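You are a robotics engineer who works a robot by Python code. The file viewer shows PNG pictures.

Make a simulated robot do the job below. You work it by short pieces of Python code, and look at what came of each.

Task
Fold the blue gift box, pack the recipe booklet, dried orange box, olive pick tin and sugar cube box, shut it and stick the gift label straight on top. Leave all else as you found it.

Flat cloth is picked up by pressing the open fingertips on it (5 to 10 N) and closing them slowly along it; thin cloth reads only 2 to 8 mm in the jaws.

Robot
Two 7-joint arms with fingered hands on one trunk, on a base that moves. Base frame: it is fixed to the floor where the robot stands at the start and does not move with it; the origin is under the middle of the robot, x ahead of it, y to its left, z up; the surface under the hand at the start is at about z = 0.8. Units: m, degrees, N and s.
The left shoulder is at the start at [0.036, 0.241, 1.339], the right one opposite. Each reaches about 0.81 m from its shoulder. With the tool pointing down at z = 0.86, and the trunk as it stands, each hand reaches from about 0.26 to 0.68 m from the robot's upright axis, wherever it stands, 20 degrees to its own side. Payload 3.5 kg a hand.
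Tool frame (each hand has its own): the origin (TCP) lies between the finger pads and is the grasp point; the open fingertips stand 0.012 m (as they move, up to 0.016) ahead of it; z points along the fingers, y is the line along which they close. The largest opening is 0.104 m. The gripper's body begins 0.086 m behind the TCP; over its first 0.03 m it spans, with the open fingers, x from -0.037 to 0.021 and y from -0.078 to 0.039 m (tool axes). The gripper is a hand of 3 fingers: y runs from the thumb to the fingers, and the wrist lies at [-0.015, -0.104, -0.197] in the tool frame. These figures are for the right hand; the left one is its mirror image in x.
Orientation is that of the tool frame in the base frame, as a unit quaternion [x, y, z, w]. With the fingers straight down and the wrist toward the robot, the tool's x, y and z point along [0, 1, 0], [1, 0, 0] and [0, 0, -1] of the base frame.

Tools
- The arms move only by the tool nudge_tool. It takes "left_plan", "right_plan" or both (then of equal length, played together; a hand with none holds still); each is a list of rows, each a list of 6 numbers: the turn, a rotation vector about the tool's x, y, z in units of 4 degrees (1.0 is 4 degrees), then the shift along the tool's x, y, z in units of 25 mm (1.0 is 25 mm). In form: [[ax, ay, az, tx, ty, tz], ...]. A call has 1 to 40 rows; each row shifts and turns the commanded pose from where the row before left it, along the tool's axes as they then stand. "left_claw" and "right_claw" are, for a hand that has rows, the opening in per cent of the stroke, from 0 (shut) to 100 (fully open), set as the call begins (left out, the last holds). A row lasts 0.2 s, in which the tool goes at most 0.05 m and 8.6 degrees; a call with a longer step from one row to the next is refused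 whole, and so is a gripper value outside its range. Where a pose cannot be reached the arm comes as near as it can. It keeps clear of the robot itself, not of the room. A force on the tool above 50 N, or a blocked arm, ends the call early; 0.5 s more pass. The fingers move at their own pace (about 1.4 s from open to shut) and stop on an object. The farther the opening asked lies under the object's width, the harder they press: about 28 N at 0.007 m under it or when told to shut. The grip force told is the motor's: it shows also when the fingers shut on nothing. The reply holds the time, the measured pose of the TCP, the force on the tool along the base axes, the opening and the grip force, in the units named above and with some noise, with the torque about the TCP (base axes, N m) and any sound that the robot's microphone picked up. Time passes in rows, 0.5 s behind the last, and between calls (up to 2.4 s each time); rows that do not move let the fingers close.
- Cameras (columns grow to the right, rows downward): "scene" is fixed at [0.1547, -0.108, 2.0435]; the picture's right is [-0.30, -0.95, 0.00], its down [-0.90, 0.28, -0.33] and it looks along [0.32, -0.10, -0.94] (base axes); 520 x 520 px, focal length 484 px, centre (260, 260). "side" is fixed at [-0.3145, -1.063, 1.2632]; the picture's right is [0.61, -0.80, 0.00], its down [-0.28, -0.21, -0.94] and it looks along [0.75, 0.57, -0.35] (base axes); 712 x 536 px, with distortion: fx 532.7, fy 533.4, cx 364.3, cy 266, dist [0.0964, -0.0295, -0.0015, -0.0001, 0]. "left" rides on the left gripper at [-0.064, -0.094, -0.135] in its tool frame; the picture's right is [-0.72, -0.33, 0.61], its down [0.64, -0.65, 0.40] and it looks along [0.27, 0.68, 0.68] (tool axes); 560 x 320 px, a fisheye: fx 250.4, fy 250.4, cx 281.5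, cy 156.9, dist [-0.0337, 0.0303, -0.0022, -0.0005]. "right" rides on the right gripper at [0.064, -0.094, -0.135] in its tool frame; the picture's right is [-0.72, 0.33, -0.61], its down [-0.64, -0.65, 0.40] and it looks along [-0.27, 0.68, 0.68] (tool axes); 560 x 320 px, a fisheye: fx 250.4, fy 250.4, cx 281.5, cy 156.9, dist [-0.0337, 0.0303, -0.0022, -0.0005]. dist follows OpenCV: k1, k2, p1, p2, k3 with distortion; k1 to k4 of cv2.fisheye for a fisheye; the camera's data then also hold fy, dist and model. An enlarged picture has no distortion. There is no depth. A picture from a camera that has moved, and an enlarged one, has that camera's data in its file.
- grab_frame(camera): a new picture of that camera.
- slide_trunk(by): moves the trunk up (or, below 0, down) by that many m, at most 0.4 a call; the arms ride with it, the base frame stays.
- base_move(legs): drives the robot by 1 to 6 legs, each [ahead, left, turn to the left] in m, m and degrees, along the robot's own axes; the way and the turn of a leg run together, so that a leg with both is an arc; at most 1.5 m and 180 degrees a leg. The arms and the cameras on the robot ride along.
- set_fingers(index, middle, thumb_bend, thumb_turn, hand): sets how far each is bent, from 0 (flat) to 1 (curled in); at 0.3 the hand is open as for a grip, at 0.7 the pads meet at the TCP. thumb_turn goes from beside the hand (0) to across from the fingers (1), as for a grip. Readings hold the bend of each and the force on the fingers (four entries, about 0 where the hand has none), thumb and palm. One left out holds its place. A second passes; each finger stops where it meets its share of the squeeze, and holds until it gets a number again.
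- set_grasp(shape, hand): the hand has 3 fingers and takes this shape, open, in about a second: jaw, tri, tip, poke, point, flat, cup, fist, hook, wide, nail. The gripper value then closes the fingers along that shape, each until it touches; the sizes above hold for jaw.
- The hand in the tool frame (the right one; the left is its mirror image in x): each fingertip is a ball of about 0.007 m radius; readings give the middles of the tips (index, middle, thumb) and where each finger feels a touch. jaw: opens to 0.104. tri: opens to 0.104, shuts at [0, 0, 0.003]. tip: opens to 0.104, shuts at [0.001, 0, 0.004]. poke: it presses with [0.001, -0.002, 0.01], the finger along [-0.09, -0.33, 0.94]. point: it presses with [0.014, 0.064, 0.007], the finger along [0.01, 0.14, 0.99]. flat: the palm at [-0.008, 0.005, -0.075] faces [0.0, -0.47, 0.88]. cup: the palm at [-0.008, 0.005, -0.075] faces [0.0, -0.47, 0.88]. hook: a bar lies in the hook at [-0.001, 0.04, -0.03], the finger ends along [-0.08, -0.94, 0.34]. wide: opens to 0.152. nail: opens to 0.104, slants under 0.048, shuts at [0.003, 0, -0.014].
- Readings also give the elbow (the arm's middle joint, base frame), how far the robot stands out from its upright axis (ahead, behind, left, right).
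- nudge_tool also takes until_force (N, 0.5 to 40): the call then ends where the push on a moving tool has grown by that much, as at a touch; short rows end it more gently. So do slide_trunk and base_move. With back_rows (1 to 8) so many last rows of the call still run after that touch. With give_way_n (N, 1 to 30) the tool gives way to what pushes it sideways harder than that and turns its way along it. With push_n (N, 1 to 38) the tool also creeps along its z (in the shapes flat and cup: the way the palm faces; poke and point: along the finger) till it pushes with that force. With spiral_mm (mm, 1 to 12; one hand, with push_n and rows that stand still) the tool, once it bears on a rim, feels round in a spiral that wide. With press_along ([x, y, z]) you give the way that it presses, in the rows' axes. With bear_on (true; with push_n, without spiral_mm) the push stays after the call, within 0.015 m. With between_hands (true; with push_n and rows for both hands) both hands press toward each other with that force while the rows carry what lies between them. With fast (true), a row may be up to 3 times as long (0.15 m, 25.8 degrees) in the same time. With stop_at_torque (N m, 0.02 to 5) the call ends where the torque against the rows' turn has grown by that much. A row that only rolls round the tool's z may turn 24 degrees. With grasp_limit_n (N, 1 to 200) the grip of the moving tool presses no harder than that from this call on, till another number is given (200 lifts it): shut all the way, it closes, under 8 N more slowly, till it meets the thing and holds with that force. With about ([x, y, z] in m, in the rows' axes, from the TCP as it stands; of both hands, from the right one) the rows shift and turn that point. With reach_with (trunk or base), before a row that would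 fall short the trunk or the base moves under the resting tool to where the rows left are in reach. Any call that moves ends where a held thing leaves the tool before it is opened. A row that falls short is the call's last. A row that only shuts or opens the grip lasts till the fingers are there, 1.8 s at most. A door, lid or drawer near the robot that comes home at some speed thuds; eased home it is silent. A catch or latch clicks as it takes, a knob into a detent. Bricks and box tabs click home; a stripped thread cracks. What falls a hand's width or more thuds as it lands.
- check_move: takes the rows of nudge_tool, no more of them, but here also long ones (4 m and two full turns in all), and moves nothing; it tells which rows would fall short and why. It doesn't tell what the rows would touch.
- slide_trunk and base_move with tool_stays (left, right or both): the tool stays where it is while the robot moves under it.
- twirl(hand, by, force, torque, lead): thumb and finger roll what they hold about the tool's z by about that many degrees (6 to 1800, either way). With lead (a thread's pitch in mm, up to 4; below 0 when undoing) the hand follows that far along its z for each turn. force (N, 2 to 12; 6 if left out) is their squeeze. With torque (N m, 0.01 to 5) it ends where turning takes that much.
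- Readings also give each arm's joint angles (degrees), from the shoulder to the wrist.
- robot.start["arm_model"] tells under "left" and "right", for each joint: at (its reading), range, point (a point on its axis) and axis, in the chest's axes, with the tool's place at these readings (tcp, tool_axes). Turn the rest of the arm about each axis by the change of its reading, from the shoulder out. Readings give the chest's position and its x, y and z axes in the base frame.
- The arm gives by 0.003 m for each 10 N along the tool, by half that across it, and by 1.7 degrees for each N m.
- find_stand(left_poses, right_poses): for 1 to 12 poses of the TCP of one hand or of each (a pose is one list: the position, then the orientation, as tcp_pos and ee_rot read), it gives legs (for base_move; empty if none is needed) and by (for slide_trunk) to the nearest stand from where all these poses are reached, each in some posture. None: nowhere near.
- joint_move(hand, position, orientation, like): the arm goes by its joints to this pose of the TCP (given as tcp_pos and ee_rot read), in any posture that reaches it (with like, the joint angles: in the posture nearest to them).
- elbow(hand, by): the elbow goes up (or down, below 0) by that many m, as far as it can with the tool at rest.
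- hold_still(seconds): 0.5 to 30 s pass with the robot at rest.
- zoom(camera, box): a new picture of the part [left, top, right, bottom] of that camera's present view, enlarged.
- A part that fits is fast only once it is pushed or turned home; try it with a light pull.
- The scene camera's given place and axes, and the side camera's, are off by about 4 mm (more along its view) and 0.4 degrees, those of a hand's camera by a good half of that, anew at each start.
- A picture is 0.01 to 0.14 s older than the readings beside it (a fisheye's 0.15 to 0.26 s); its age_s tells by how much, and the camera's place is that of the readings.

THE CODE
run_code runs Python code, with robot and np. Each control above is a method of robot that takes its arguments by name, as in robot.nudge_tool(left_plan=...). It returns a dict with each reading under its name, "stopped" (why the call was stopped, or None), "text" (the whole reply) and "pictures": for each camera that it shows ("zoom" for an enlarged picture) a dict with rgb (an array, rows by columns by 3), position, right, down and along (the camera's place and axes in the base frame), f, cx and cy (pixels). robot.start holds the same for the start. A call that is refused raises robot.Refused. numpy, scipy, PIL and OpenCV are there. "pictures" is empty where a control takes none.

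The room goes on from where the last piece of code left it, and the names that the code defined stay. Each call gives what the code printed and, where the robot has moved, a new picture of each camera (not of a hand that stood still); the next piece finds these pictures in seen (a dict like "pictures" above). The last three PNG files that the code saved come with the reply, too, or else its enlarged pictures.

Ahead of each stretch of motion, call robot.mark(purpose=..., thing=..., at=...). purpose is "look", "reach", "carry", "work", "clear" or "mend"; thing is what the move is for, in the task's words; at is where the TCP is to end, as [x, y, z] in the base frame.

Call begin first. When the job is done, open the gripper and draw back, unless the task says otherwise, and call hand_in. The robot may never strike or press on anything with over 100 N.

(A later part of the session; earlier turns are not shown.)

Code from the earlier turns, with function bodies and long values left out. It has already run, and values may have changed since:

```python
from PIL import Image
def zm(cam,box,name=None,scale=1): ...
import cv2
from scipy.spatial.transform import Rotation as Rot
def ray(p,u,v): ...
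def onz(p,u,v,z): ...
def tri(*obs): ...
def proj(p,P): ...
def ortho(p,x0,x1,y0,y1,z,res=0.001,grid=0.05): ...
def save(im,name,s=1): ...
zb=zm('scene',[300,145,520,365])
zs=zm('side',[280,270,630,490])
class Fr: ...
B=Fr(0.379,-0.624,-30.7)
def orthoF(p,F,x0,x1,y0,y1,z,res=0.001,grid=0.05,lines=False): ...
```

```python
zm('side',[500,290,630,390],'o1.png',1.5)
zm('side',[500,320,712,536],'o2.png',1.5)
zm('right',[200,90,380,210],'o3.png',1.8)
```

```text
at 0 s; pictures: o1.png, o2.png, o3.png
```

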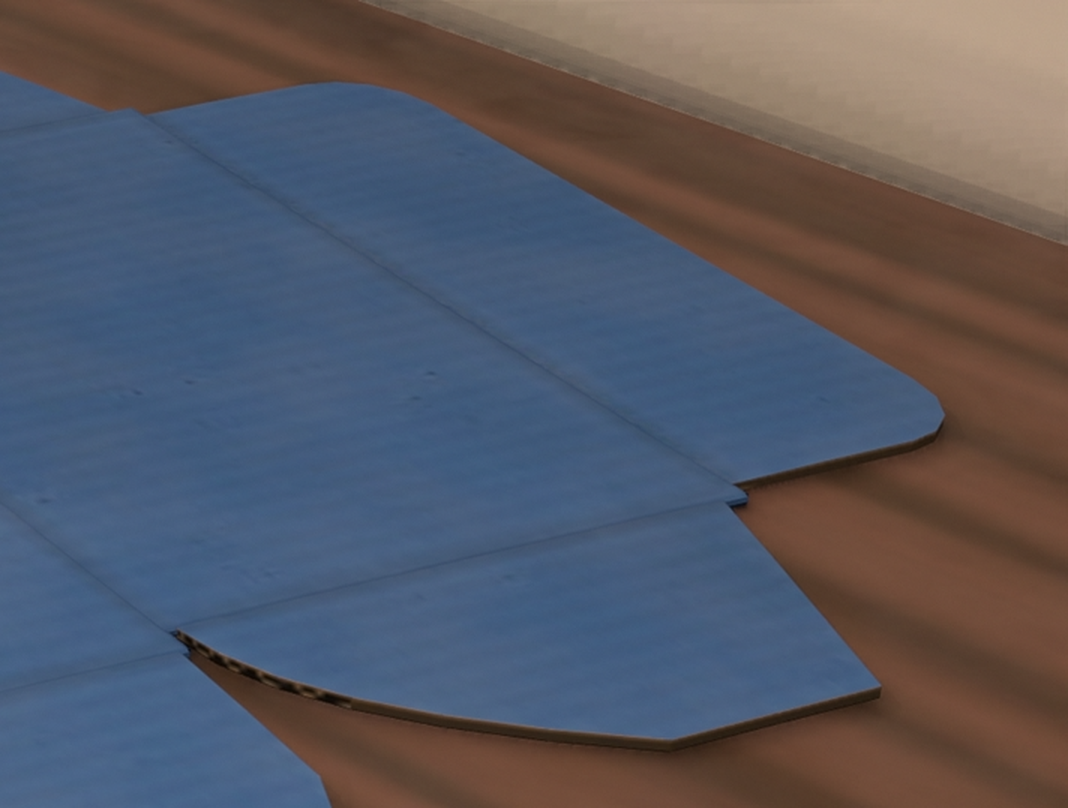

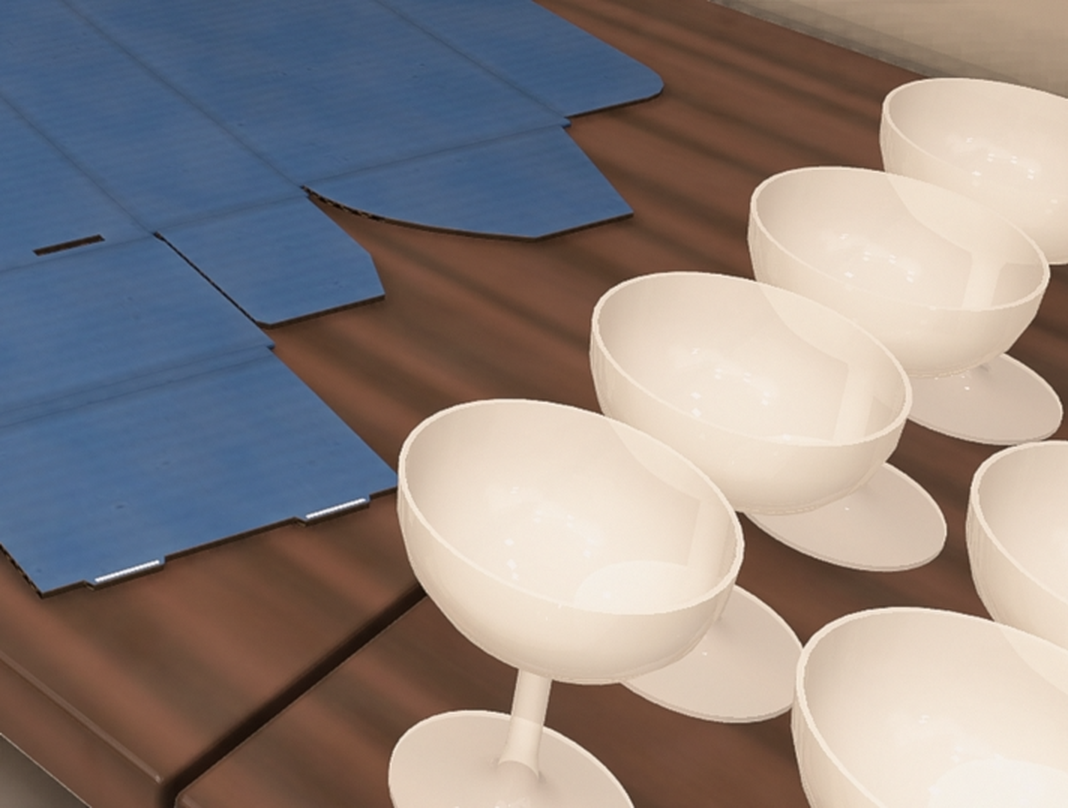

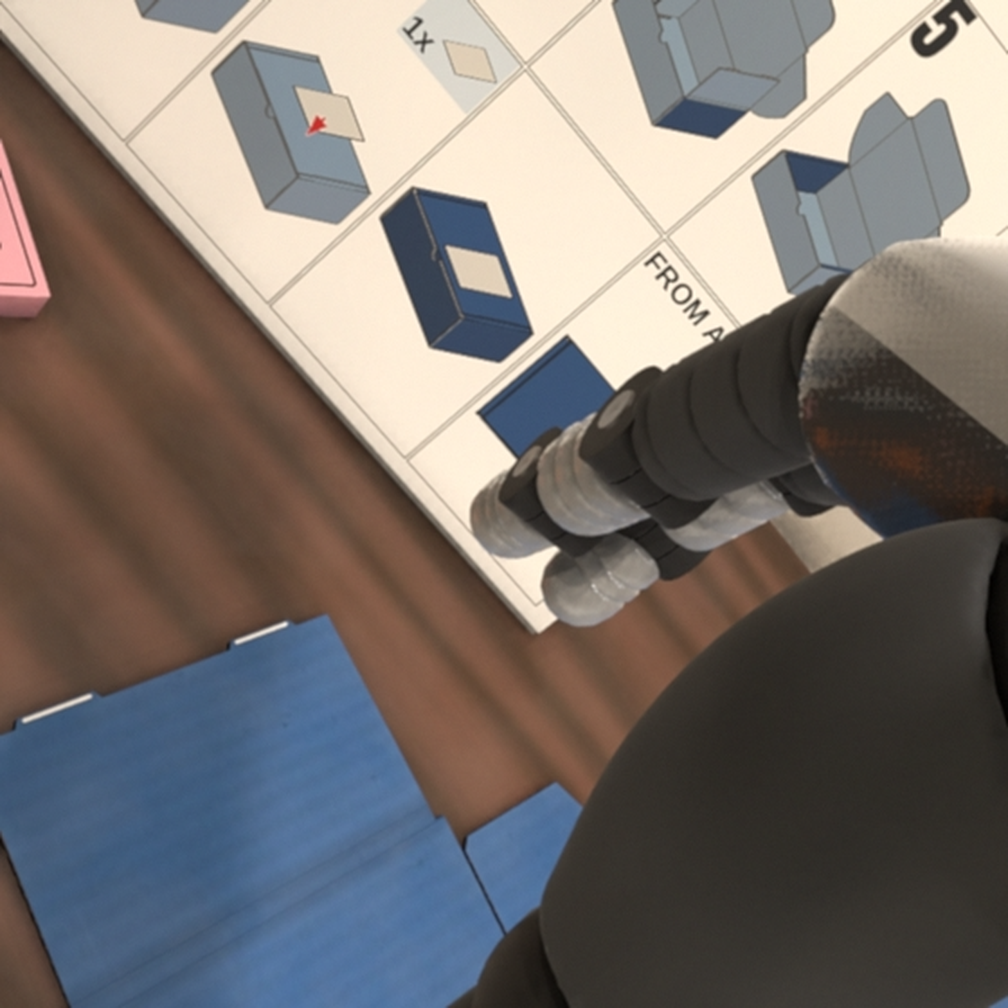

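```python
S0=robot.start['pictures']
# table edge
zz=zm('scene',[40,300,300,420])
e1=onz(S0['scene'],63,380,0.797); e2=onz(zb,520,474,0.797); e3=onz(zb,0,493,0.797)
print(e1,e3,e2,np.degrees(np.arctan2((e1-e2)[0],(e1-e2)[1])))
zg=zm('side',[500,320,712,536])
print({k:v for k,v in zg.items() if k!='rgb'},zg['rgb'].shape)
for nm,(u,v) in dict(foot1=(510,800),foot2=(700,650),foot3=(850,515),foot4=(985,400),seam=(165,785),seam2=(415,595)).items():
    print(nm,onz(zg,u/1.5,v/1.5,0.797))
for h in (0.9,0.91,0.92,0.93): print(h,onz(zg,570/1.5,505/1.5,h),onz(zg,750/1.5,358/1.5,h))
save(ortho(S0['side'],-0.2,1.0,-1.3,0.4,0.797,0.0015,0.1),'o1.png')
za=zm('scene',[150,220,310,380],'o2.png',2)
zo=zm('scene',[60,205,140,285],'o3.png',1)
```

```text
[0.41752189 0.32758541 0.797     ] [ 0.3000947  -0.26127956  0.797     ] [ 0.14877903 -0.80705646  0.797     ] 13.325099777721876
{'position': array([-0.3145, -1.063 ,  1.2632]), 'right': array([ 0.6059, -0.7955,  0.    ]), 'down': array([-0.2756, -0.2099, -0.9381]), 'along': array([ 0.7463,  0.5684, -0.3464]), 'f': 1361.9, 'cx': -190.5, 'cy': -134.2, 'age_s': 0.036} (539, 712, 3)
foot1 [ 0.17542177 -0.97299506  0.797     ]
foot2 [ 0.26961707 -1.00162278  0.797     ]
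foot3 [ 0.36652215 -1.02673564  0.797     ]
foot4 [ 0.46589834 -1.05417933  0.797     ]
seam [ 0.12114312 -0.89296416  0.797     ]
seam2 [ 0.23985076 -0.92308543  0.797     ]
0.9 [ 0.17545426 -0.97495705  0.9       ] [ 0.27436566 -0.99821296  0.9       ]
0.91 [ 0.16196433 -0.97738114  0.91      ] [ 0.25815239 -0.99999674  0.91      ]
0.92 [ 0.1484744  -0.97980523  0.92      ] [ 0.24193913 -1.00178053  0.92      ]
0.93 [ 0.13498447 -0.98222932  0.93      ] [ 0.22572587 -1.00356431  0.93      ]
at 0 s; pictures: o1.png, o2.png, o3.png
```

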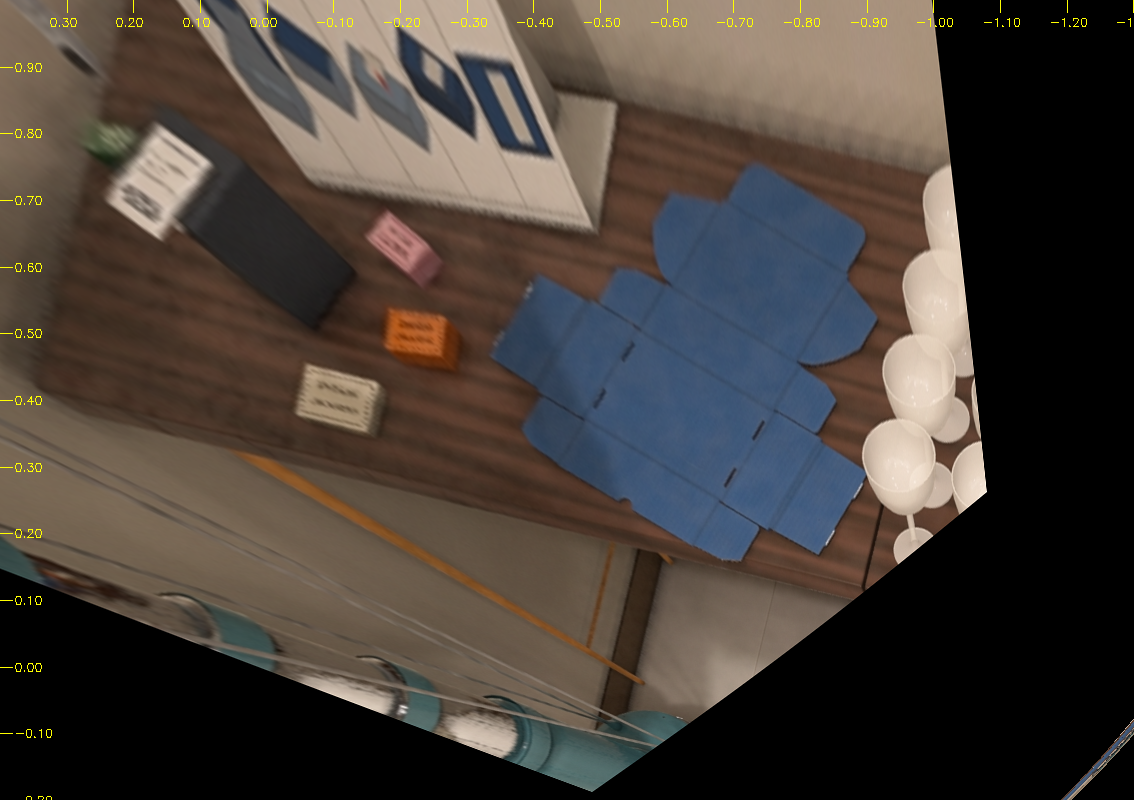

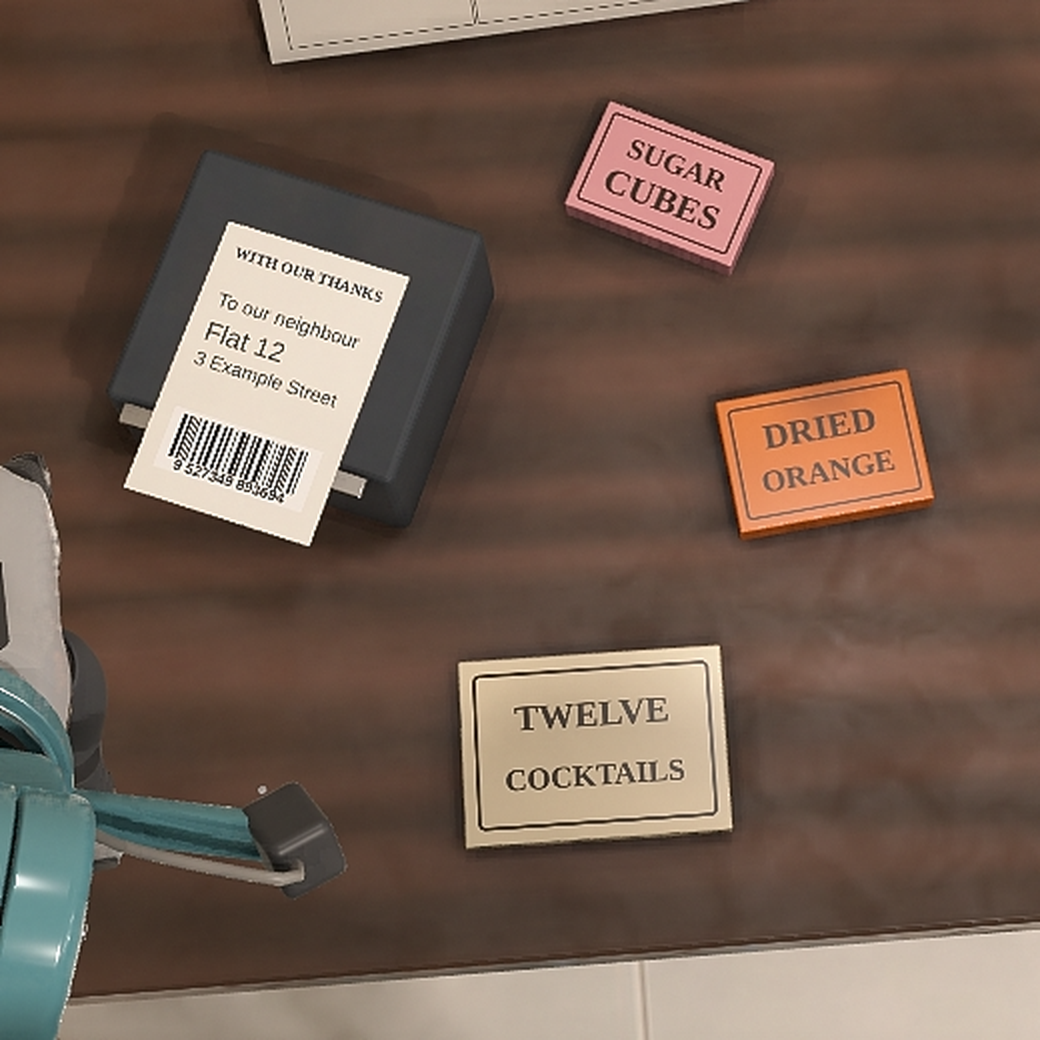

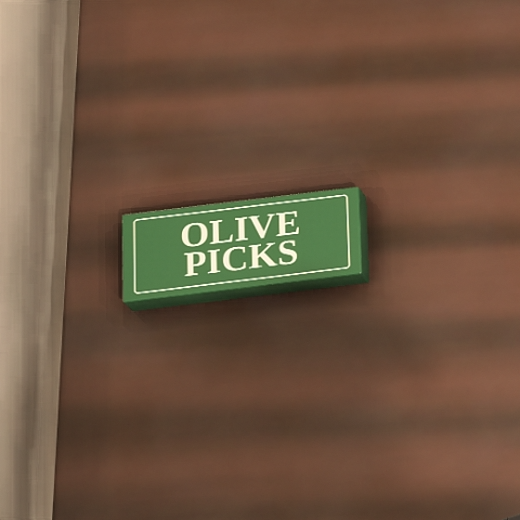

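```python
zi=zm('side',[190,200,350,320])
def T2(a,b): return tri((za,a[0]/2,a[1]/2),(zi,b[0]/1.5,b[1]/1.5))
items=dict(
 book=[((458,661),(252,489)),((720,645),(391,578)),((732,829),(184,636)),((466,847),(52,539))],
 orange=[((716,402),(657,498)),((906,369),(807,559)),((934,498),(676,604)),((741,534),(527,540))],
 sugar=[((611,101),(921,390)),((775,161),(956,457)),((731,264),(816,470)),((565,204),(790,398))],
 label=[((229,221),(551,172)),((409,276),(579,227)),((309,546),(264,254)),((124,487),(250,196))])
IT={}
for k,v in items.items():
    r=[T2(*x) for x in v];P=np.array([x[0] for x in r]);IT[k]=P
    print(k,np.round(P,4).tolist(),[x[1][0] for x in r],'sides',np.round(np.linalg.norm(P-np.roll(P,-1,0),axis=1),4))
P=np.array([onz(zo,u,v,0.817) for u,v in [(122,214),(359,187),(362,274),(123,301)]]);IT['olive']=P
print('olive',P.round(4).tolist(),np.round(np.linalg.norm(P-np.roll(P,-1,0),axis=1),4))
T=Fr(0.2035,-0.582,-13.4)
print('blank centre in T',T.l(B.o))
for k,P in IT.items(): print(k,T.l(P.mean(0)).round(4))
print('glass',T.l([0.175,-0.974,0.9]),T.l([0.27,-1.0,0.9]),'card',T.l([0.647,-0.5,0.8]),'robot',T.l([0,0,0.8]), T.l(e1),T.l(e2))

AM=robot.start['arm_model']
def fk(h,q,chest=None,full=False):
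    m=AM[h];R=np.eye(3);t=np.zeros(3);pts=[]
    for i in range(7):
        p=np.array(m['point'][i]);a=np.array(m['axis'][i]);a=a/np.linalg.norm(a)
        pts.append(R@p+t)
        Ri=Rot.from_rotvec(a*np.radians(q[i]-m['at'][i])).as_matrix()
        t=t+R@(p-Ri@p);R=R@Ri
    pos=R@np.array(m['tcp'])+t;Rt=R@np.array(m['tool_axes']).T
    if chest is not None:
        c,C=chest;pos=c+C@pos;Rt=C@Rt;pts=[c+C@p for p in pts]
    return (pos,Rt,np.array(pts)) if full else (pos,Rt)
def chest_of(r): return np.array(r['chest position']),np.array(r['chest axes']).T
for h in('left','right'):
    p,R,pts=fk(h,robot.start[h+'_joint angles'],chest_of(robot.start),True);print(p.round(4),robot.start[h+'_tcp_pos'],((pts-p)@R).round(3).tolist())
```

```text
book [[0.436, -0.0891, 0.8086], [0.4109, -0.1905, 0.8082], [0.3398, -0.1729, 0.807], [0.3643, -0.0718, 0.8081]] [0.0027, 0.0026, 0.0027, 0.0027] sides [0.1045 0.0732 0.1041 0.0738]
orange [[0.5064, -0.219, 0.814], [0.4969, -0.2977, 0.8135], [0.4418, -0.291, 0.8139], [0.451, -0.2123, 0.8141]] [0.0023, 0.0019, 0.0017, 0.0018] sides [0.0792 0.0554 0.0793 0.0558]
sugar [[0.6468, -0.2173, 0.8138], [0.5999, -0.2747, 0.8139], [0.5616, -0.243, 0.8134], [0.6083, -0.1857, 0.8146]] [0.0015, 0.0017, 0.0023, 0.0011] sides [0.0741 0.0498 0.0739 0.0498]
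label [[0.6181, -0.0531, 0.877], [0.5744, -0.1144, 0.8764], [0.481, -0.0486, 0.8765], [0.5248, 0.0128, 0.8773]] [0.0014, 0.0018, 0.0018, 0.0017] sides [0.0753 0.1142 0.0754 0.1143]
olive [[0.7762, 0.2141, 0.817], [0.7582, 0.1167, 0.817], [0.7193, 0.1236, 0.817], [0.7375, 0.2209, 0.817]] [0.0991 0.0396 0.0989 0.0393]
blank centre in T [ 0.18045558 -0.00018483  0.        ]
book [0.0747 0.4814 0.008 ]
orange [0.1874 0.3808 0.0139]
sugar [0.3082 0.4351 0.0139]
label [0.2136 0.5969 0.0768]
olive [0.3555 0.8565 0.017 ]
glass [ 0.06312107 -0.38793296  0.1       ] [ 0.16156022 -0.39120908  0.1       ] card [0.41242277 0.18254782 0.        ] robot [-0.33283717  0.51899486  0.        ] [-0.00259918  0.93442187 -0.003     ] [-0.00107487 -0.23161096 -0.003     ]
[0.4097 0.0225 1.086 ] [0.4095, 0.0241, 1.0869] [[0.151, -0.372, -0.252], [0.218, -0.372, -0.251], [0.204, -0.336, -0.17], [0.155, -0.232, 0.009], [0.101, -0.177, -0.045], [0.015, -0.104, -0.197], [0.015, -0.071, -0.153]]
[ 0.374  -0.3802  1.0258] [0.3726, -0.3788, 1.0274] [[0.206, -0.337, -0.312], [0.139, -0.337, -0.312], [0.065, -0.353, -0.263], [-0.112, -0.362, -0.144], [-0.095, -0.27, -0.151], [-0.015, -0.104, -0.197], [-0.015, -0.071, -0.153]]
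at 0 s; pictures: 021_zoom.png
```

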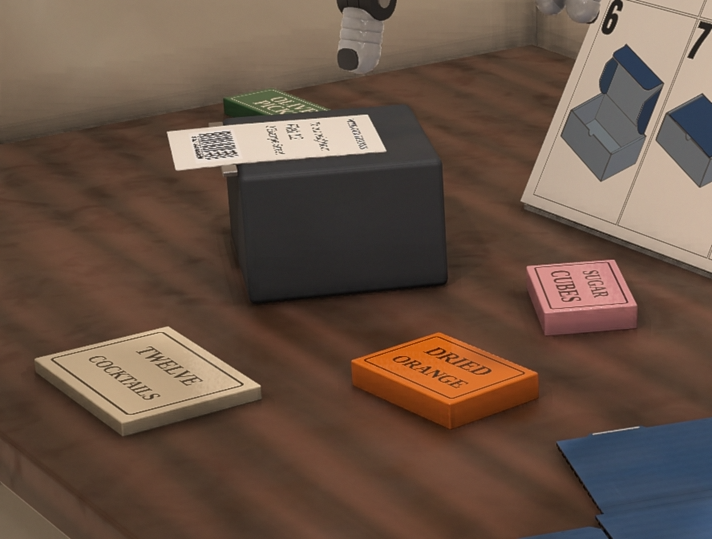

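```python
from scipy.optimize import least_squares
from scipy.spatial.transform import Slerp
R0=np.array([[0,1,0],[1,0,0],[0,0,-1.]]).T
def E(ax,d): return Rot.from_euler(ax,d,degrees=True).as_matrix()
def ori(F,yaw=0,pitch=0,roll=0,spin=0):
    return F.R@E('z',yaw)@E('y',-pitch)@E('x',roll)@R0@E('z',spin)
def pose(F,p,yaw=0,pitch=0,roll=0,spin=0,pt=(0,0,0)):
    R=ori(F,yaw,pitch,roll,spin);return (F.w(p)-R@np.array(pt,float),R)
def p7(P): return list(map(float,P[0]))+list(map(float,Rot.from_matrix(P[1]).as_quat()))
def ik(h,P,chest,q0,w=0.0005):
    rg=np.array(AM[h]['range']);q0=np.clip(np.array(q0,float),rg[:,0]+.5,rg[:,1]-.5)
    def f(q):
        p,R=fk(h,q,chest)
        return np.r_[(p-P[0])*10,Rot.from_matrix(R@P[1].T).as_rotvec()*2,(q-q0)*w*0.1]
    s=least_squares(f,q0,bounds=(rg[:,0],rg[:,1]),x_scale=50,max_nfev=60)
    p,R,pts=fk(h,s.x,chest,True)
    return s.x,np.linalg.norm(p-P[0]),np.degrees(Rot.from_matrix(R@P[1].T).magnitude()),pts
def chest_at(xT,yT,dz,dh=0):
    c,C=chest_of(robot.start);Rz=E('z',T.deg+dh)
    return T.w([xT,yT,0])*[1,1,0]+Rz@c+[0,0,dz],Rz@C
X=Fr(*T.w([0.04,0.0,0])[:2],T.deg)
FT=np.array([0,0.106,-0.02])
cands=dict(
 Rdrag=('right',pose(B,[-0.018,-0.045,0.012],30)),
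 Rhold=('right',pose(X,[-0.018,-0.045,0.012],30)),
 Rrock=('right',pose(X,[-0.018,-0.045,0.02],30,12)),
 Lunder=('left',pose(X,[0.22,0.10,0.008],-60,10,pt=FT)),
 Lunder2=('left',pose(X,[0.2,0.10,0.008],-80,10,pt=FT)),
 Lmid=('left',pose(X,[0.17,0.09,0.1],-85,15,pt=FT)),
 Lup=('left',pose(X,[0.04,0.09,0.13],-90,20,pt=FT)),
 Lfront=('left',pose(X,[-0.14,0.07,-0.03],-90,20,pt=FT)),
 Lfront2=('left',pose(X,[-0.05,0.07,0.06],-90,20,pt=FT)),
 Lside=('left',pose(X,[-0.05,0.19,-0.015],0,10,pt=FT)),
 Lside2=('left',pose(X,[-0.0,0.11,0.06],0,0)),
 Lside3=('left',pose(X,[-0.0,0.11,0.06],-90,0)),
)
for xT,dz in[(-0.36,0),(-0.36,-0.12),(-0.40,-0.12),(-0.40,-0.2)]:
    ch=chest_at(xT,0,dz);print(xT,dz)
    for k,(h,P) in cands.items():
        q,e,a,pts=ik(h,P,ch,[10,30,0,90,0,-30,0])
        print('  ',k,q.round(0),round(e,3),round(a,1),'elbow',X.l(pts[3]).round(2),'wrist',X.l(pts[5]).round(2))
print(robot.find_stand(left_poses=[p7(P) for k,(h,P) in cands.items() if h=='left' and k!='Lside'],right_poses=[p7(P) for k,(h,P) in cands.items() if h=='right'])['text'])
```

```text
-0.36 0
   Rdrag [ 25.  -3. -32.  63.  -5. -49.  23.] 0.0 0.0 elbow [-0.23 -0.21  0.27] wrist [ 0.01 -0.08  0.21]
   Rhold [  1.   3. -29.  93.   3. -54.  -1.] 0.0 0.0 elbow [-0.35 -0.24  0.24] wrist [-0.1  -0.11  0.21]
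   Rrock [ -5.   7. -29.  96.   3. -38.  -1.] 0.0 0.0 elbow [-0.38 -0.27  0.24] wrist [-0.13 -0.13  0.19]
   Lunder [  48.    9.  -34.   11.   97.  -43. -104.] 0.023 5.3 elbow [-0.13  0.27  0.34] wrist [0.08 0.3  0.16]
   Lunder2 [  51.   10.  -40.   11.   97.  -52. -114.] 0.048 12.1 elbow [-0.12  0.28  0.35] wrist [0.1  0.31 0.18]
   Lmid [  57.   12.  -42.   11.  100.  -68. -113.] 0.02 5.9 elbow [-0.11  0.29  0.38] wrist [0.13 0.33 0.23]
   Lup [ 29.  24. -21.  59.  88. -81. -97.] 0.0 0.0 elbow [-0.21  0.35  0.3 ] wrist [0.06 0.35 0.22]
   Lfront [   3.   20.  -19.   57.   89.  -67. -120.] 0.0 0.0 elbow [-0.33  0.34  0.25] wrist [-0.12  0.33  0.06]
   Lfront2 [  13.   25.  -23.   68.   90.  -71. -101.] 0.0 0.0 elbow [-0.29  0.36  0.27] wrist [-0.03  0.33  0.15]
   Lside [-33.   4. -10.  98. -33. -18.  37.] 0.0 0.0 elbow [-0.52  0.26  0.28] wrist [-0.29  0.21  0.12]
   Lside2 [ -3.  -0. -22. 105. -16. -66.  23.] 0.0 0.0 elbow [-0.36  0.23  0.24] wrist [-0.1   0.13  0.26]
   Lside3 [ 22.  18. -29.  83.  59. -77. -68.] 0.0 0.0 elbow [-0.24  0.32  0.27] wrist [0.02 0.21 0.26]
-0.36 -0.12
   Rdrag [ 30.   5. -39.  87.   4. -73.  28.] 0.0 0.0 elbow [-0.2  -0.25  0.16] wrist [ 0.01 -0.08  0.21]
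   Rhold [  6.   6. -31. 115.   5. -78.   4.] 0.0 0.0 elbow [-0.32 -0.26  0.12] wrist [-0.1  -0.11  0.21]
   Rrock [ -2.   9. -30. 120.   3. -62.   3.] 0.0 0.0 elbow [-0.36 -0.27  0.12] wrist [-0.13 -0.13  0.19]
   Lunder [ 41.  15. -17.  48.  67. -63. -72.] 0.0 0.0 elbow [-0.16  0.31  0.2 ] wrist [0.11 0.31 0.15]
   Lunder2 [  62.   13.  -50.   11.  103.  -67. -105.] 0.012 3.7 elbow [-0.1   0.29  0.28] wrist [0.15 0.33 0.15]
   Lmid [ 56.  14. -13.  34.  71. -87. -93.] 0.0 0.0 elbow [-0.11  0.31  0.26] wrist [0.16 0.34 0.22]
   Lup [ 32.  36. -26.  83.  98. -80. -75.] 0.0 0.0 elbow [-0.22  0.41  0.21] wrist [0.06 0.35 0.22]
   Lfront [ -6.  35. -20.  95.  90. -65. -93.] 0.0 0.0 elbow [-0.38  0.4   0.16] wrist [-0.12  0.33  0.06]
   Lfront2 [ 11.  37. -21.  96.  92. -73. -78.] 0.0 0.0 elbow [-0.3   0.41  0.18] wrist [-0.03  0.33  0.15]
   Lside [-40.  15. -17. 128. -26. -42.  36.] 0.0 0.0 elbow [-0.54  0.31  0.18] wrist [-0.29  0.21  0.12]
   Lside2 [  6.   2. -26. 124. -12. -92.  23.] 0.0 0.0 elbow [-0.32  0.24  0.12] wrist [-0.1   0.13  0.26]
   Lside3 [ 30.  26. -31. 102.  67. -87. -50.] 0.0 0.0 elbow [-0.21  0.36  0.18] wrist [0.02 0.21 0.26]
-0.4 -0.12
   Rdrag [ 34.  -1. -32.  76.   3. -68.  21.] 0.0 0.0 elbow [-0.23 -0.22  0.17] wrist [ 0.01 -0.08  0.21]
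   Rhold [ 12.   5. -30. 108.   8. -76.   3.] 0.0 0.0 elbow [-0.33 -0.25  0.12] wrist [-0.1  -0.11  0.21]
   Rrock [  5.   8. -29. 113.   7. -62.   2.] 0.0 0.0 elbow [-0.37 -0.27  0.12] wrist [-0.13 -0.13  0.19]
   Lunder [ 60.  10. -27.  11.  82. -56. -91.] 0.003 0.8 elbow [-0.14  0.28  0.28] wrist [0.11 0.31 0.15]
   Lunder2 [  63.   12.  -50.   11.  103.  -62. -104.] 0.03 8.7 elbow [-0.13  0.28  0.29] wrist [0.12 0.32 0.16]
   Lmid [  69.   13.  -47.   11.  103.  -77. -103.] 0.012 3.7 elbow [-0.12  0.29  0.32] wrist [0.14 0.33 0.22]
   Lup [ 38.  28. -22.  70.  92. -87. -79.] 0.0 0.0 elbow [-0.22  0.37  0.21] wrist [0.06 0.35 0.22]
   Lfront [  1.  31. -20.  88.  89. -69. -93.] 0.0 0.0 elbow [-0.38  0.39  0.15] wrist [-0.12  0.33  0.06]
   Lfront2 [ 17.  30. -19.  87.  88. -79. -80.] 0.0 0.0 elbow [-0.31  0.38  0.17] wrist [-0.03  0.33  0.15]
   Lside [-34.   6. -11. 125. -15. -43.  19.] 0.0 0.0 elbow [-0.56  0.27  0.16] wrist [-0.29  0.21  0.12]
   Lside2 [ 14.   5. -27. 116.  -7. -91.  27.] 0.0 0.0 elbow [-0.32  0.25  0.13] wrist [-0.1   0.13  0.26]
   Lside3 [ 36.  23. -32.  91.  67. -87. -54.] 0.0 0.0 elbow [-0.23  0.34  0.19] wrist [0.02 0.21 0.26]
-0.4 -0.2
   Rdrag [ 43.   5. -40.  86.  12. -81.  29.] 0.0 0.0 elbow [-0.19 -0.25  0.12] wrist [ 0.01 -0.08  0.21]
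   Rhold [ 21.   7. -32. 117.  12. -91.   9.] 0.0 0.0 elbow [-0.28 -0.26  0.06] wrist [-0.1  -0.11  0.21]
   Rrock [ 12.   8. -29. 124.   9. -78.   6.] 0.0 0.0 elbow [-0.33 -0.27  0.05] wrist [-0.13 -0.13  0.19]
   Lunder [ 51.  15. -18.  46.  65. -69. -66.] 0.0 0.0 elbow [-0.17  0.31  0.16] wrist [0.11 0.31 0.15]
   Lunder2 [ 70.  13. -50.  11. 100. -71. -98.] 0.015 4.6 elbow [-0.12  0.29  0.24] wrist [0.14 0.33 0.15]
   Lmid [ 76.  13. -40.  11.  95. -85. -97.] 0.002 0.6 elbow [-0.11  0.29  0.28] wrist [0.16 0.34 0.22]
   Lup [ 41.  25. -11.  79.  87. -98. -67.] 0.0 0.0 elbow [-0.21  0.36  0.14] wrist [0.06 0.35 0.22]
   Lfront [ -0.  38. -17. 105.  90. -71. -78.] 0.0 0.0 elbow [-0.39  0.42  0.09] wrist [-0.12  0.33  0.06]
   Lfront2 [ 22.  39. -23.  99.  96. -77. -67.] 0.0 0.0 elbow [-0.3   0.42  0.12] wrist [-0.03  0.33  0.15]
   Lside [-34.   6. -12. 142. -13. -59.  14.] 0.0 0.0 elbow [-0.56  0.27  0.08] wrist [-0.29  0.21  0.12]
   Lside2 [  27.   10.  -32.  123.    2. -107.   34.] 0.0 0.0 elbow [-0.25  0.28  0.08] wrist [-0.1   0.13  0.26]
   Lside3 [ 42.  23. -29.  97.  71. -96. -45.] 0.0 0.0 elbow [-0.2   0.34  0.14] wrist [0.02 0.21 0.26]
legs: [[0.0, -0.15, 0.0], [0.0, 0.0, -30.0]]
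by: -0.2
at 0 s; pictures: scene, side
```

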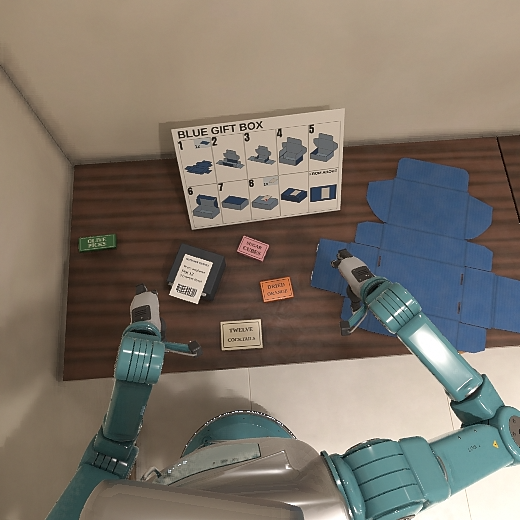

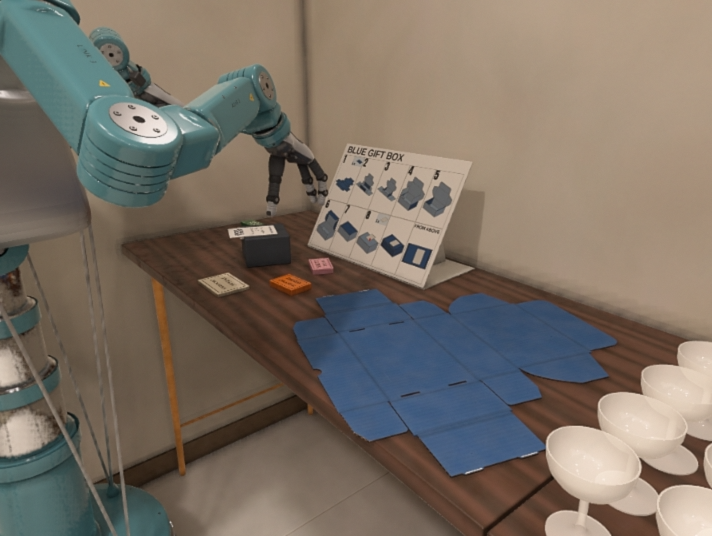

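```python
last=robot.start
CMD={}
def meas(h,r=None):
    r=r or last
    return np.array(r[h+'_tcp_pos'],float),Rot.from_quat(r[h+'_ee_rot']).as_matrix()
def sync(*hs):
    for h in hs or('left','right'): CMD[h]=meas(h)
sync()
def ang(A,Bm): return np.degrees(Rot.from_matrix(A.T@Bm).magnitude())
def lerp(P,Q,s):
    return P[0]+(Q[0]-P[0])*s,P[1]@Rot.from_rotvec(Rot.from_matrix(P[1].T@Q[1]).as_rotvec()*s).as_matrix()
def seg_len(P,Q,v,w): return max(np.linalg.norm(Q[0]-P[0])/v,ang(P[1],Q[1])/w,1e-6)
def path(P0,wps,v=0.035,w=7.0,n=None):
    """wps: poses or (pose,v); gives one pose a row, evenly in time"""
    Ps=[P0];L=[]
    for x in wps:
        if isinstance(x[0],tuple): Q,vv=x
        else: Q,vv=x,v
        L.append(seg_len(Ps[-1],Q,vv,w));Ps.append(Q)
    c=np.r_[0,np.cumsum(L)];N=n or max(1,int(np.ceil(c[-1])))
    out=[]
    for t in np.linspace(0,c[-1],N+1)[1:]:
        i=min(np.searchsorted(c,t-1e-9)-1,len(L)-1);i=max(i,0)
        out.append(lerp(Ps[i],Ps[i+1],(t-c[i])/L[i]))
    return out
def rows(P0,Ps):
    out=[];P=P0
    for Q in Ps:
        out.append([round(float(x),5) for x in np.r_[np.degrees(Rot.from_matrix(P[1].T@Q[1]).as_rotvec())/4,P[1].T@(Q[0]-P[0])/0.025]]);P=Q
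    return out
def plans(left,right,v,w):
    d={h:path(CMD[h],x,v,w) for h,x in(('left',left),('right',right)) if x is not None}
    N=max(len(x) for x in d.values())
    return {h:path(CMD[h],x,v,w,N) for h,x in(('left',left),('right',right)) if x is not None}
def chk(left=None,right=None,v=0.035,w=7.0):
    d=plans(left,right,v,w)
    r=robot.check_move(**{h+'_plan':rows(CMD[h],x) for h,x in d.items()})
    print('CHECK',len(list(d.values())[0]),r['text'][:900]);return r
def eul(F,R):
    M=F.R.T@R@R0.T;y,p,r=Rot.from_matrix(M).as_euler('ZYX',degrees=True);return np.round([y,-p,r],1)
FR=T
def show(r=None,hs=('left','right')):
    r=r or last
    print('t',r['time_s'],'stopped:',r['stopped'],[l for l in r['text'].split('\n') if 'sound' in l.lower() or 'click' in l.lower() or 'short' in l.lower() or 'heard' in l.lower()])
    for h in hs:
        p,R=meas(h,r)
        print(' ',h[0],'p',FR.l(p).round(4),'ypr',eul(FR,R),'err',(FR.R.T@(p-CMD[h][0])*1000).round(1),'F',(FR.R.T@np.array(r[h+'_ft_force'])).round(1),'w',r[h+'_gripper_width'],'g',r[h+'_gripper_force'],'ff',r[h+'_finger forces'],'q',np.round(r[h+'_joint angles']).astype(int).tolist())
        print('     tips',[FR.l(p+R@np.array(t)).round(4).tolist() for t in r[h+'_fingertips']],[ (k,r[k]) for k in r if k.startswith(h) and 'touch' in k])
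def go(left=None,right=None,v=0.035,w=7.0,hold=0,quiet=False,**kw):
    global last
    d=plans(left,right,v,w)
    a={h+'_plan':rows(CMD[h],x)+[[0]*6]*hold for h,x in d.items()}
    last=robot.nudge_tool(**a,**kw)
    for h,x in d.items():
        CMD[h]=x[-1]
        if last['stopped'] or 'push_n' in kw or 'give_way_n' in kw: sync(h)
    if not quiet: show(hs=tuple(d))
    return last
def do(f,**kw):
    global last
    last=f(**kw);return last
def drive(xT,yT,dh=0,**kw):
    x,y,hd=last['robot x, y, heading'];t=T.w([xT,yT,0])[:2]-[x,y]
    d=E('z',-hd)[:2,:2]@t;th=np.radians(T.deg+dh-hd)
    if abs(th)>1e-3:
        V=np.array([[np.sin(th),-(1-np.cos(th))],[1-np.cos(th),np.sin(th)]])/th;d=np.linalg.solve(V,d)
    r=do(robot.base_move,legs=[[float(d[0]),float(d[1]),float(np.degrees(th))]],**kw)
    x,y,hd=r['robot x, y, heading'];print('base',T.l([x,y,0.8]).round(3),round(hd-T.deg,1),r['stopped']);return r
def mark(purpose,thing,P): robot.mark(purpose=purpose,thing=thing,at=[float(x) for x in (P[0] if isinstance(P,tuple) else P)])
W0=Fr(0,0,0,0)
Pdrag=pose(B,[-0.018,-0.045,0.012],30)
mark('reach','blue gift box',Pdrag)
P=pose(W0,[0.45,-0.2,1.05],10)
chk(right=[P])
go(right=[P])
print(last['right_elbow'],last['stands out'])
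drive(-0.35,0.0)
sync();show()
print(last['text'])
```

```text
CHECK 6 every row is in reach
right fingertips at the last pose, as now bent (base frame): [[0.507, -0.185, 1.047], [0.511, -0.202, 1.046], [0.393, -0.211, 1.048]]
t 1.7 stopped: None []
  r p [0.152  0.4276 0.2497] ypr [23.1 -0.4 -0.3] err [ 0.7 -1.2 -0.3] F [ 0.   0.3 -0.3] w 0.1038 g 0.1 ff [0.1, 0.0, 0.0, 0.1, 0.0, 0.0] q [28, 35, -28, 123, 28, -91, 32]
     tips [[0.2029, 0.4564, 0.2458], [0.2109, 0.4407, 0.2447], [0.0974, 0.4049, 0.2479]] []
[0.1702, -0.3995, 1.1165] [0.529, 0.24, 0.3, 0.474]
base [-0.349  0.004  0.   ] -1.0 None
t 5.6 stopped: None []
  l p [0.0565 0.0137 0.2873] ypr [-1. -0.  0.] err [0. 0. 0.] F [ 0.5  0.8 -0.5] w 0.1037 g 0.0 ff [0.0, 0.0, 0.1, 0.0, 0.0, 0.0] q [28, -7, -40, 120, -14, -115, 32]
     tips [[0.1141, 0.0073, 0.2841], [0.1152, 0.0235, 0.2839], [-0.0024, 0.0147, 0.2852]] []
  r p [ 0.0966 -0.2105  0.2497] ypr [ 8.9 -0.3 -0. ] err [0. 0. 0.] F [ 0.2 -0.1 -0.2] w 0.1038 g 0.2 ff [0.0, 0.1, 0.0, 0.0, 0.0, 0.1] q [28, 35, -28, 123, 28, -91, 32]
     tips [[0.1531, -0.1951, 0.2459], [0.157, -0.2123, 0.2447], [0.0381, -0.2192, 0.2478]] []
time_s: 5.6
left_tcp_pos: [0.2616, -0.5818, 1.0873]
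left_ee_rot: [0.79, 0.613, 0.0, 0.0]
left_ft_force: [0.7, 0.7, -0.5]
left_torque: [-0.01, 0.0, 0.0]
left_gripper_width: 0.1037
left_gripper_force: 0.0
left_shape: jaw
left_bend: [0.3, 0.3, 0.3, 0.97]
left_finger forces: [0.0, 0.0, 0.1, 0.0, 0.0, 0.0]
left_fingertips: [[-0.0054, 0.0577, 0.0032], [0.0108, 0.0586, 0.0034], [0.0, -0.0589, 0.0021]]
left_joint angles: [28.0, -6.9, -39.7, 120.0, -13.9, -114.7, 32.5]
left_elbow: [0.0845, -0.3688, 1.081]
right_tcp_pos: [0.2487, -0.8092, 1.0497]
right_ee_rot: [0.735, 0.679, -0.002, -0.002]
right_ft_force: [0.2, -0.1, -0.2]
right_torque: [0.05, 0.02, -0.01]
right_gripper_width: 0.1038
right_gripper_force: 0.2
right_shape: jaw
right_bend: [0.3, 0.3, 0.3, 0.97]
right_finger forces: [0.0, 0.1, 0.0, 0.0, 0.0, 0.1]
right_fingertips: [[0.0066, 0.0582, 0.0035], [-0.011, 0.0594, 0.0047], [0.0005, -0.0591, 0.0022]]
right_joint angles: [27.8, 34.7, -27.8, 123.1, 28.3, -90.9, 31.6]
right_elbow: [-0.0769, -0.9359, 1.1185]
trunk travel left (down, up): [-0.434, 0.32]
robot x, y, heading: [-0.1347, -0.4974, -14.4]
stands out: [0.529, 0.24, 0.298, 0.475]
chest position: [-0.1242, -0.5081, 1.3397]
chest axes: [[0.9681, -0.2464, -0.0456], [0.2467, 0.9691, 0.0006], [0.044, -0.0119, 0.999]]
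at 6 s; pictures: scene, right, left, side
```

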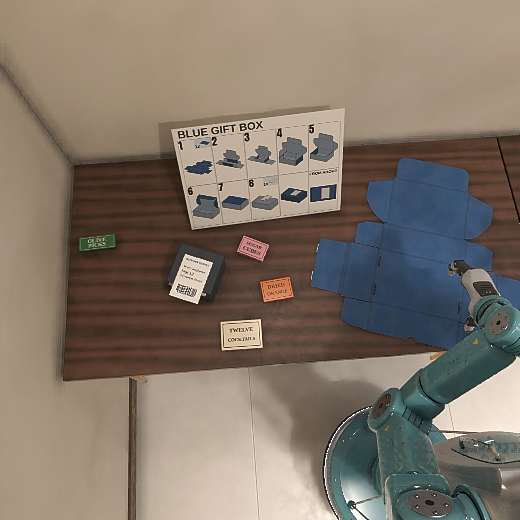

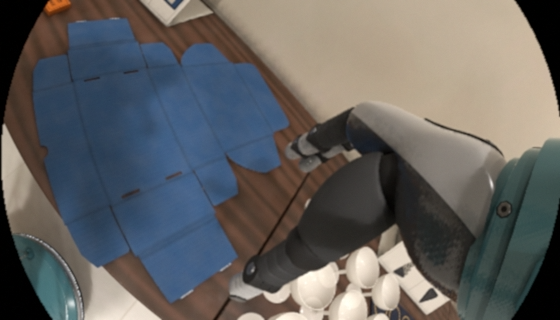

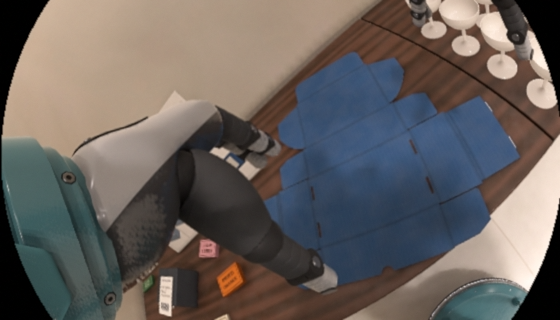

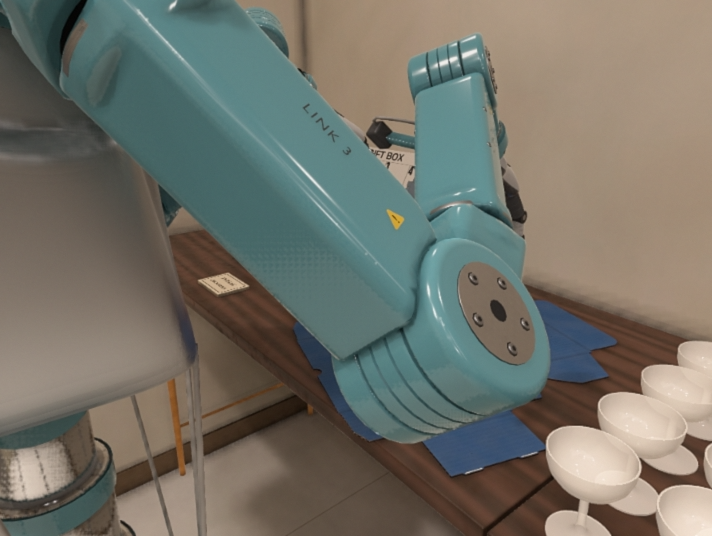

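```python
zl=zm('left',[240,40,540,300]);zr=zm('right',[20,10,310,310]);zb=zm('scene',[300,145,520,365])
a=orthoF(zl,B,-0.22,0.42,-0.34,0.32,0,0.0007);b=orthoF(zr,B,-0.22,0.42,-0.34,0.32,0,0.0007)
save(a,'o1.png');save(b,'o2.png')
```

```text
at 6 s; pictures: o1.png, o2.png
```

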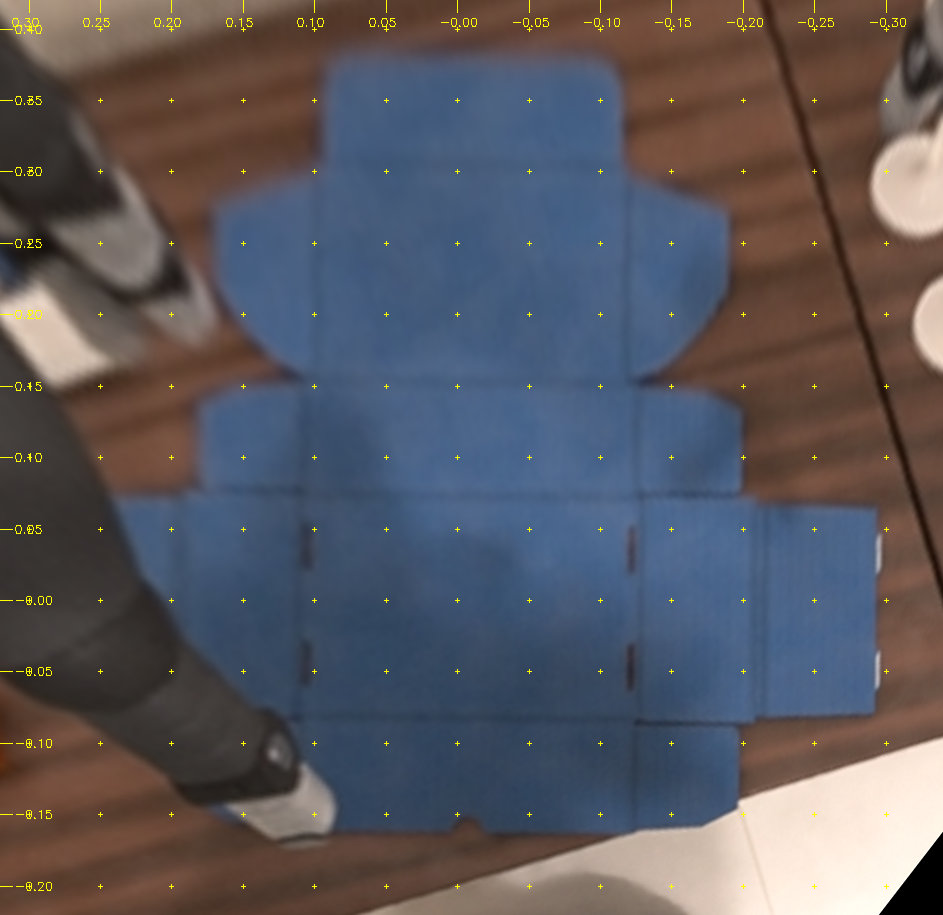

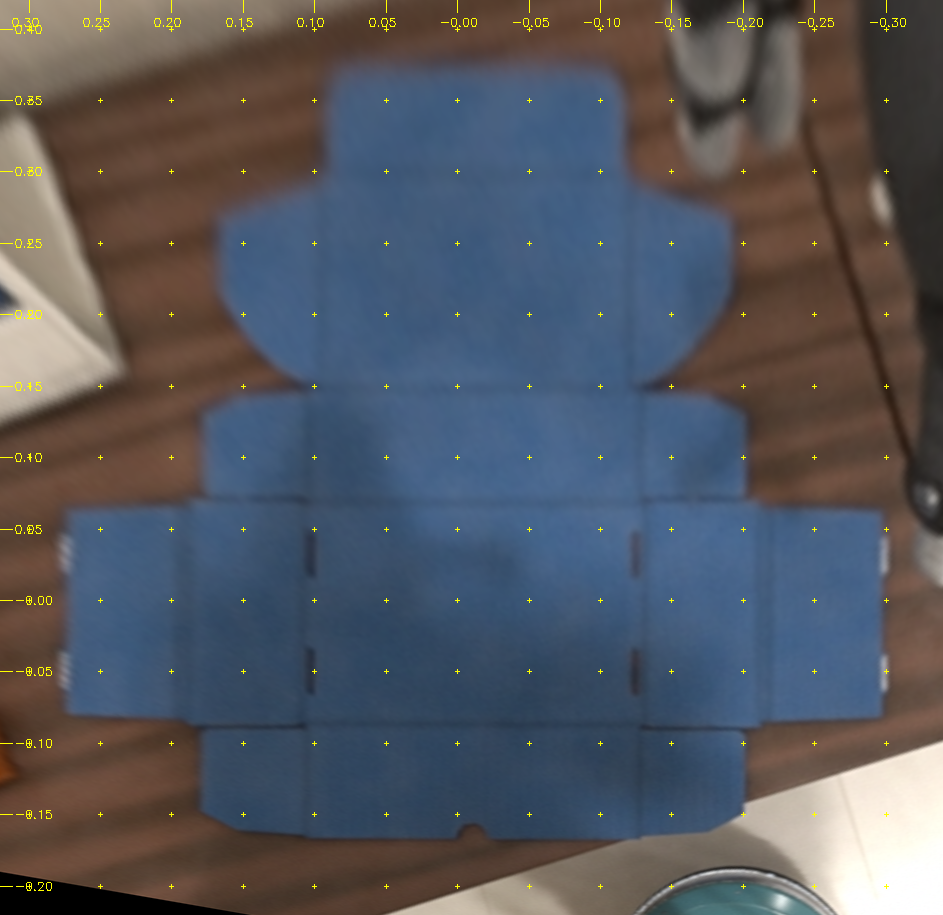

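```python
OFF=B.R@np.array([-0.0065,-0.0095,0])
B1=Fr(*(B.o+OFF)[:2],-30.9)
T=Fr(0.2035+OFF[0],-0.582+OFF[1],-13.6)
X=Fr(*T.w([0.042,0.003,0])[:2],T.deg);FR=X
Pdrag=pose(B1,[-0.016,-0.045,0.012],30,1)
mark('reach','blue gift box',Pdrag)
do(robot.slide_trunk,by=-0.1);sync();show();print(chest_of(last))
Lwait=pose(X,[0.16,0.24,0.09],-55,5,pt=FT)
R1=pose(B1,[-0.016,-0.045,0.03],30,1)
Rm=pose(B1,[-0.02,-0.09,0.10],28,1)
chk(left=[Lwait],right=[Rm,R1])
```

```text
t 7.3 stopped: None []
  l p [0.0256 0.0176 0.1822] ypr [-0.8 -1.1 -0.1] err [0. 0. 0.] F [-0.2  0.5 -0.8] w 0.1037 g 0.0 ff [0.0, 0.0, 0.0, 0.0, 0.0, 0.0] q [27, -10, -39, 123, -19, -115, 28]
     tips [[0.0831, 0.0114, 0.1779], [0.0843, 0.0276, 0.1777], [-0.0333, 0.0184, 0.1812]] []
  r p [ 0.0625 -0.2059  0.1513] ypr [ 9.  -0.2 -0.1] err [0. 0. 0.] F [-0.5 -0.5  0.6] w 0.1038 g 0.0 ff [0.0, 0.0, 0.1, 0.0, 0.0, 0.0] q [27, 34, -25, 128, 27, -94, 31]
     tips [[0.1189, -0.1903, 0.1475], [0.1228, -0.2075, 0.1464], [0.004, -0.2146, 0.1493]] []
(array([-0.104 , -0.5116,  1.2409]), array([[ 9.641e-01,  2.467e-01,  9.810e-02],
       [-2.454e-01,  9.691e-01, -2.490e-02],
       [-1.012e-01, -1.000e-04,  9.949e-01]]))
CHECK 10 every row is in reach
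left fingertips at the last pose, as now bent (base frame): [[0.425, -0.356, 0.861], [0.441, -0.351, 0.86], [0.387, -0.246, 0.852]]
right fingertips at the last pose, as now bent (base frame): [[0.39, -0.654, 0.826], [0.391, -0.671, 0.825], [0.273, -0.658, 0.825]]
at 7 s; pictures: scene, right, left, side
```

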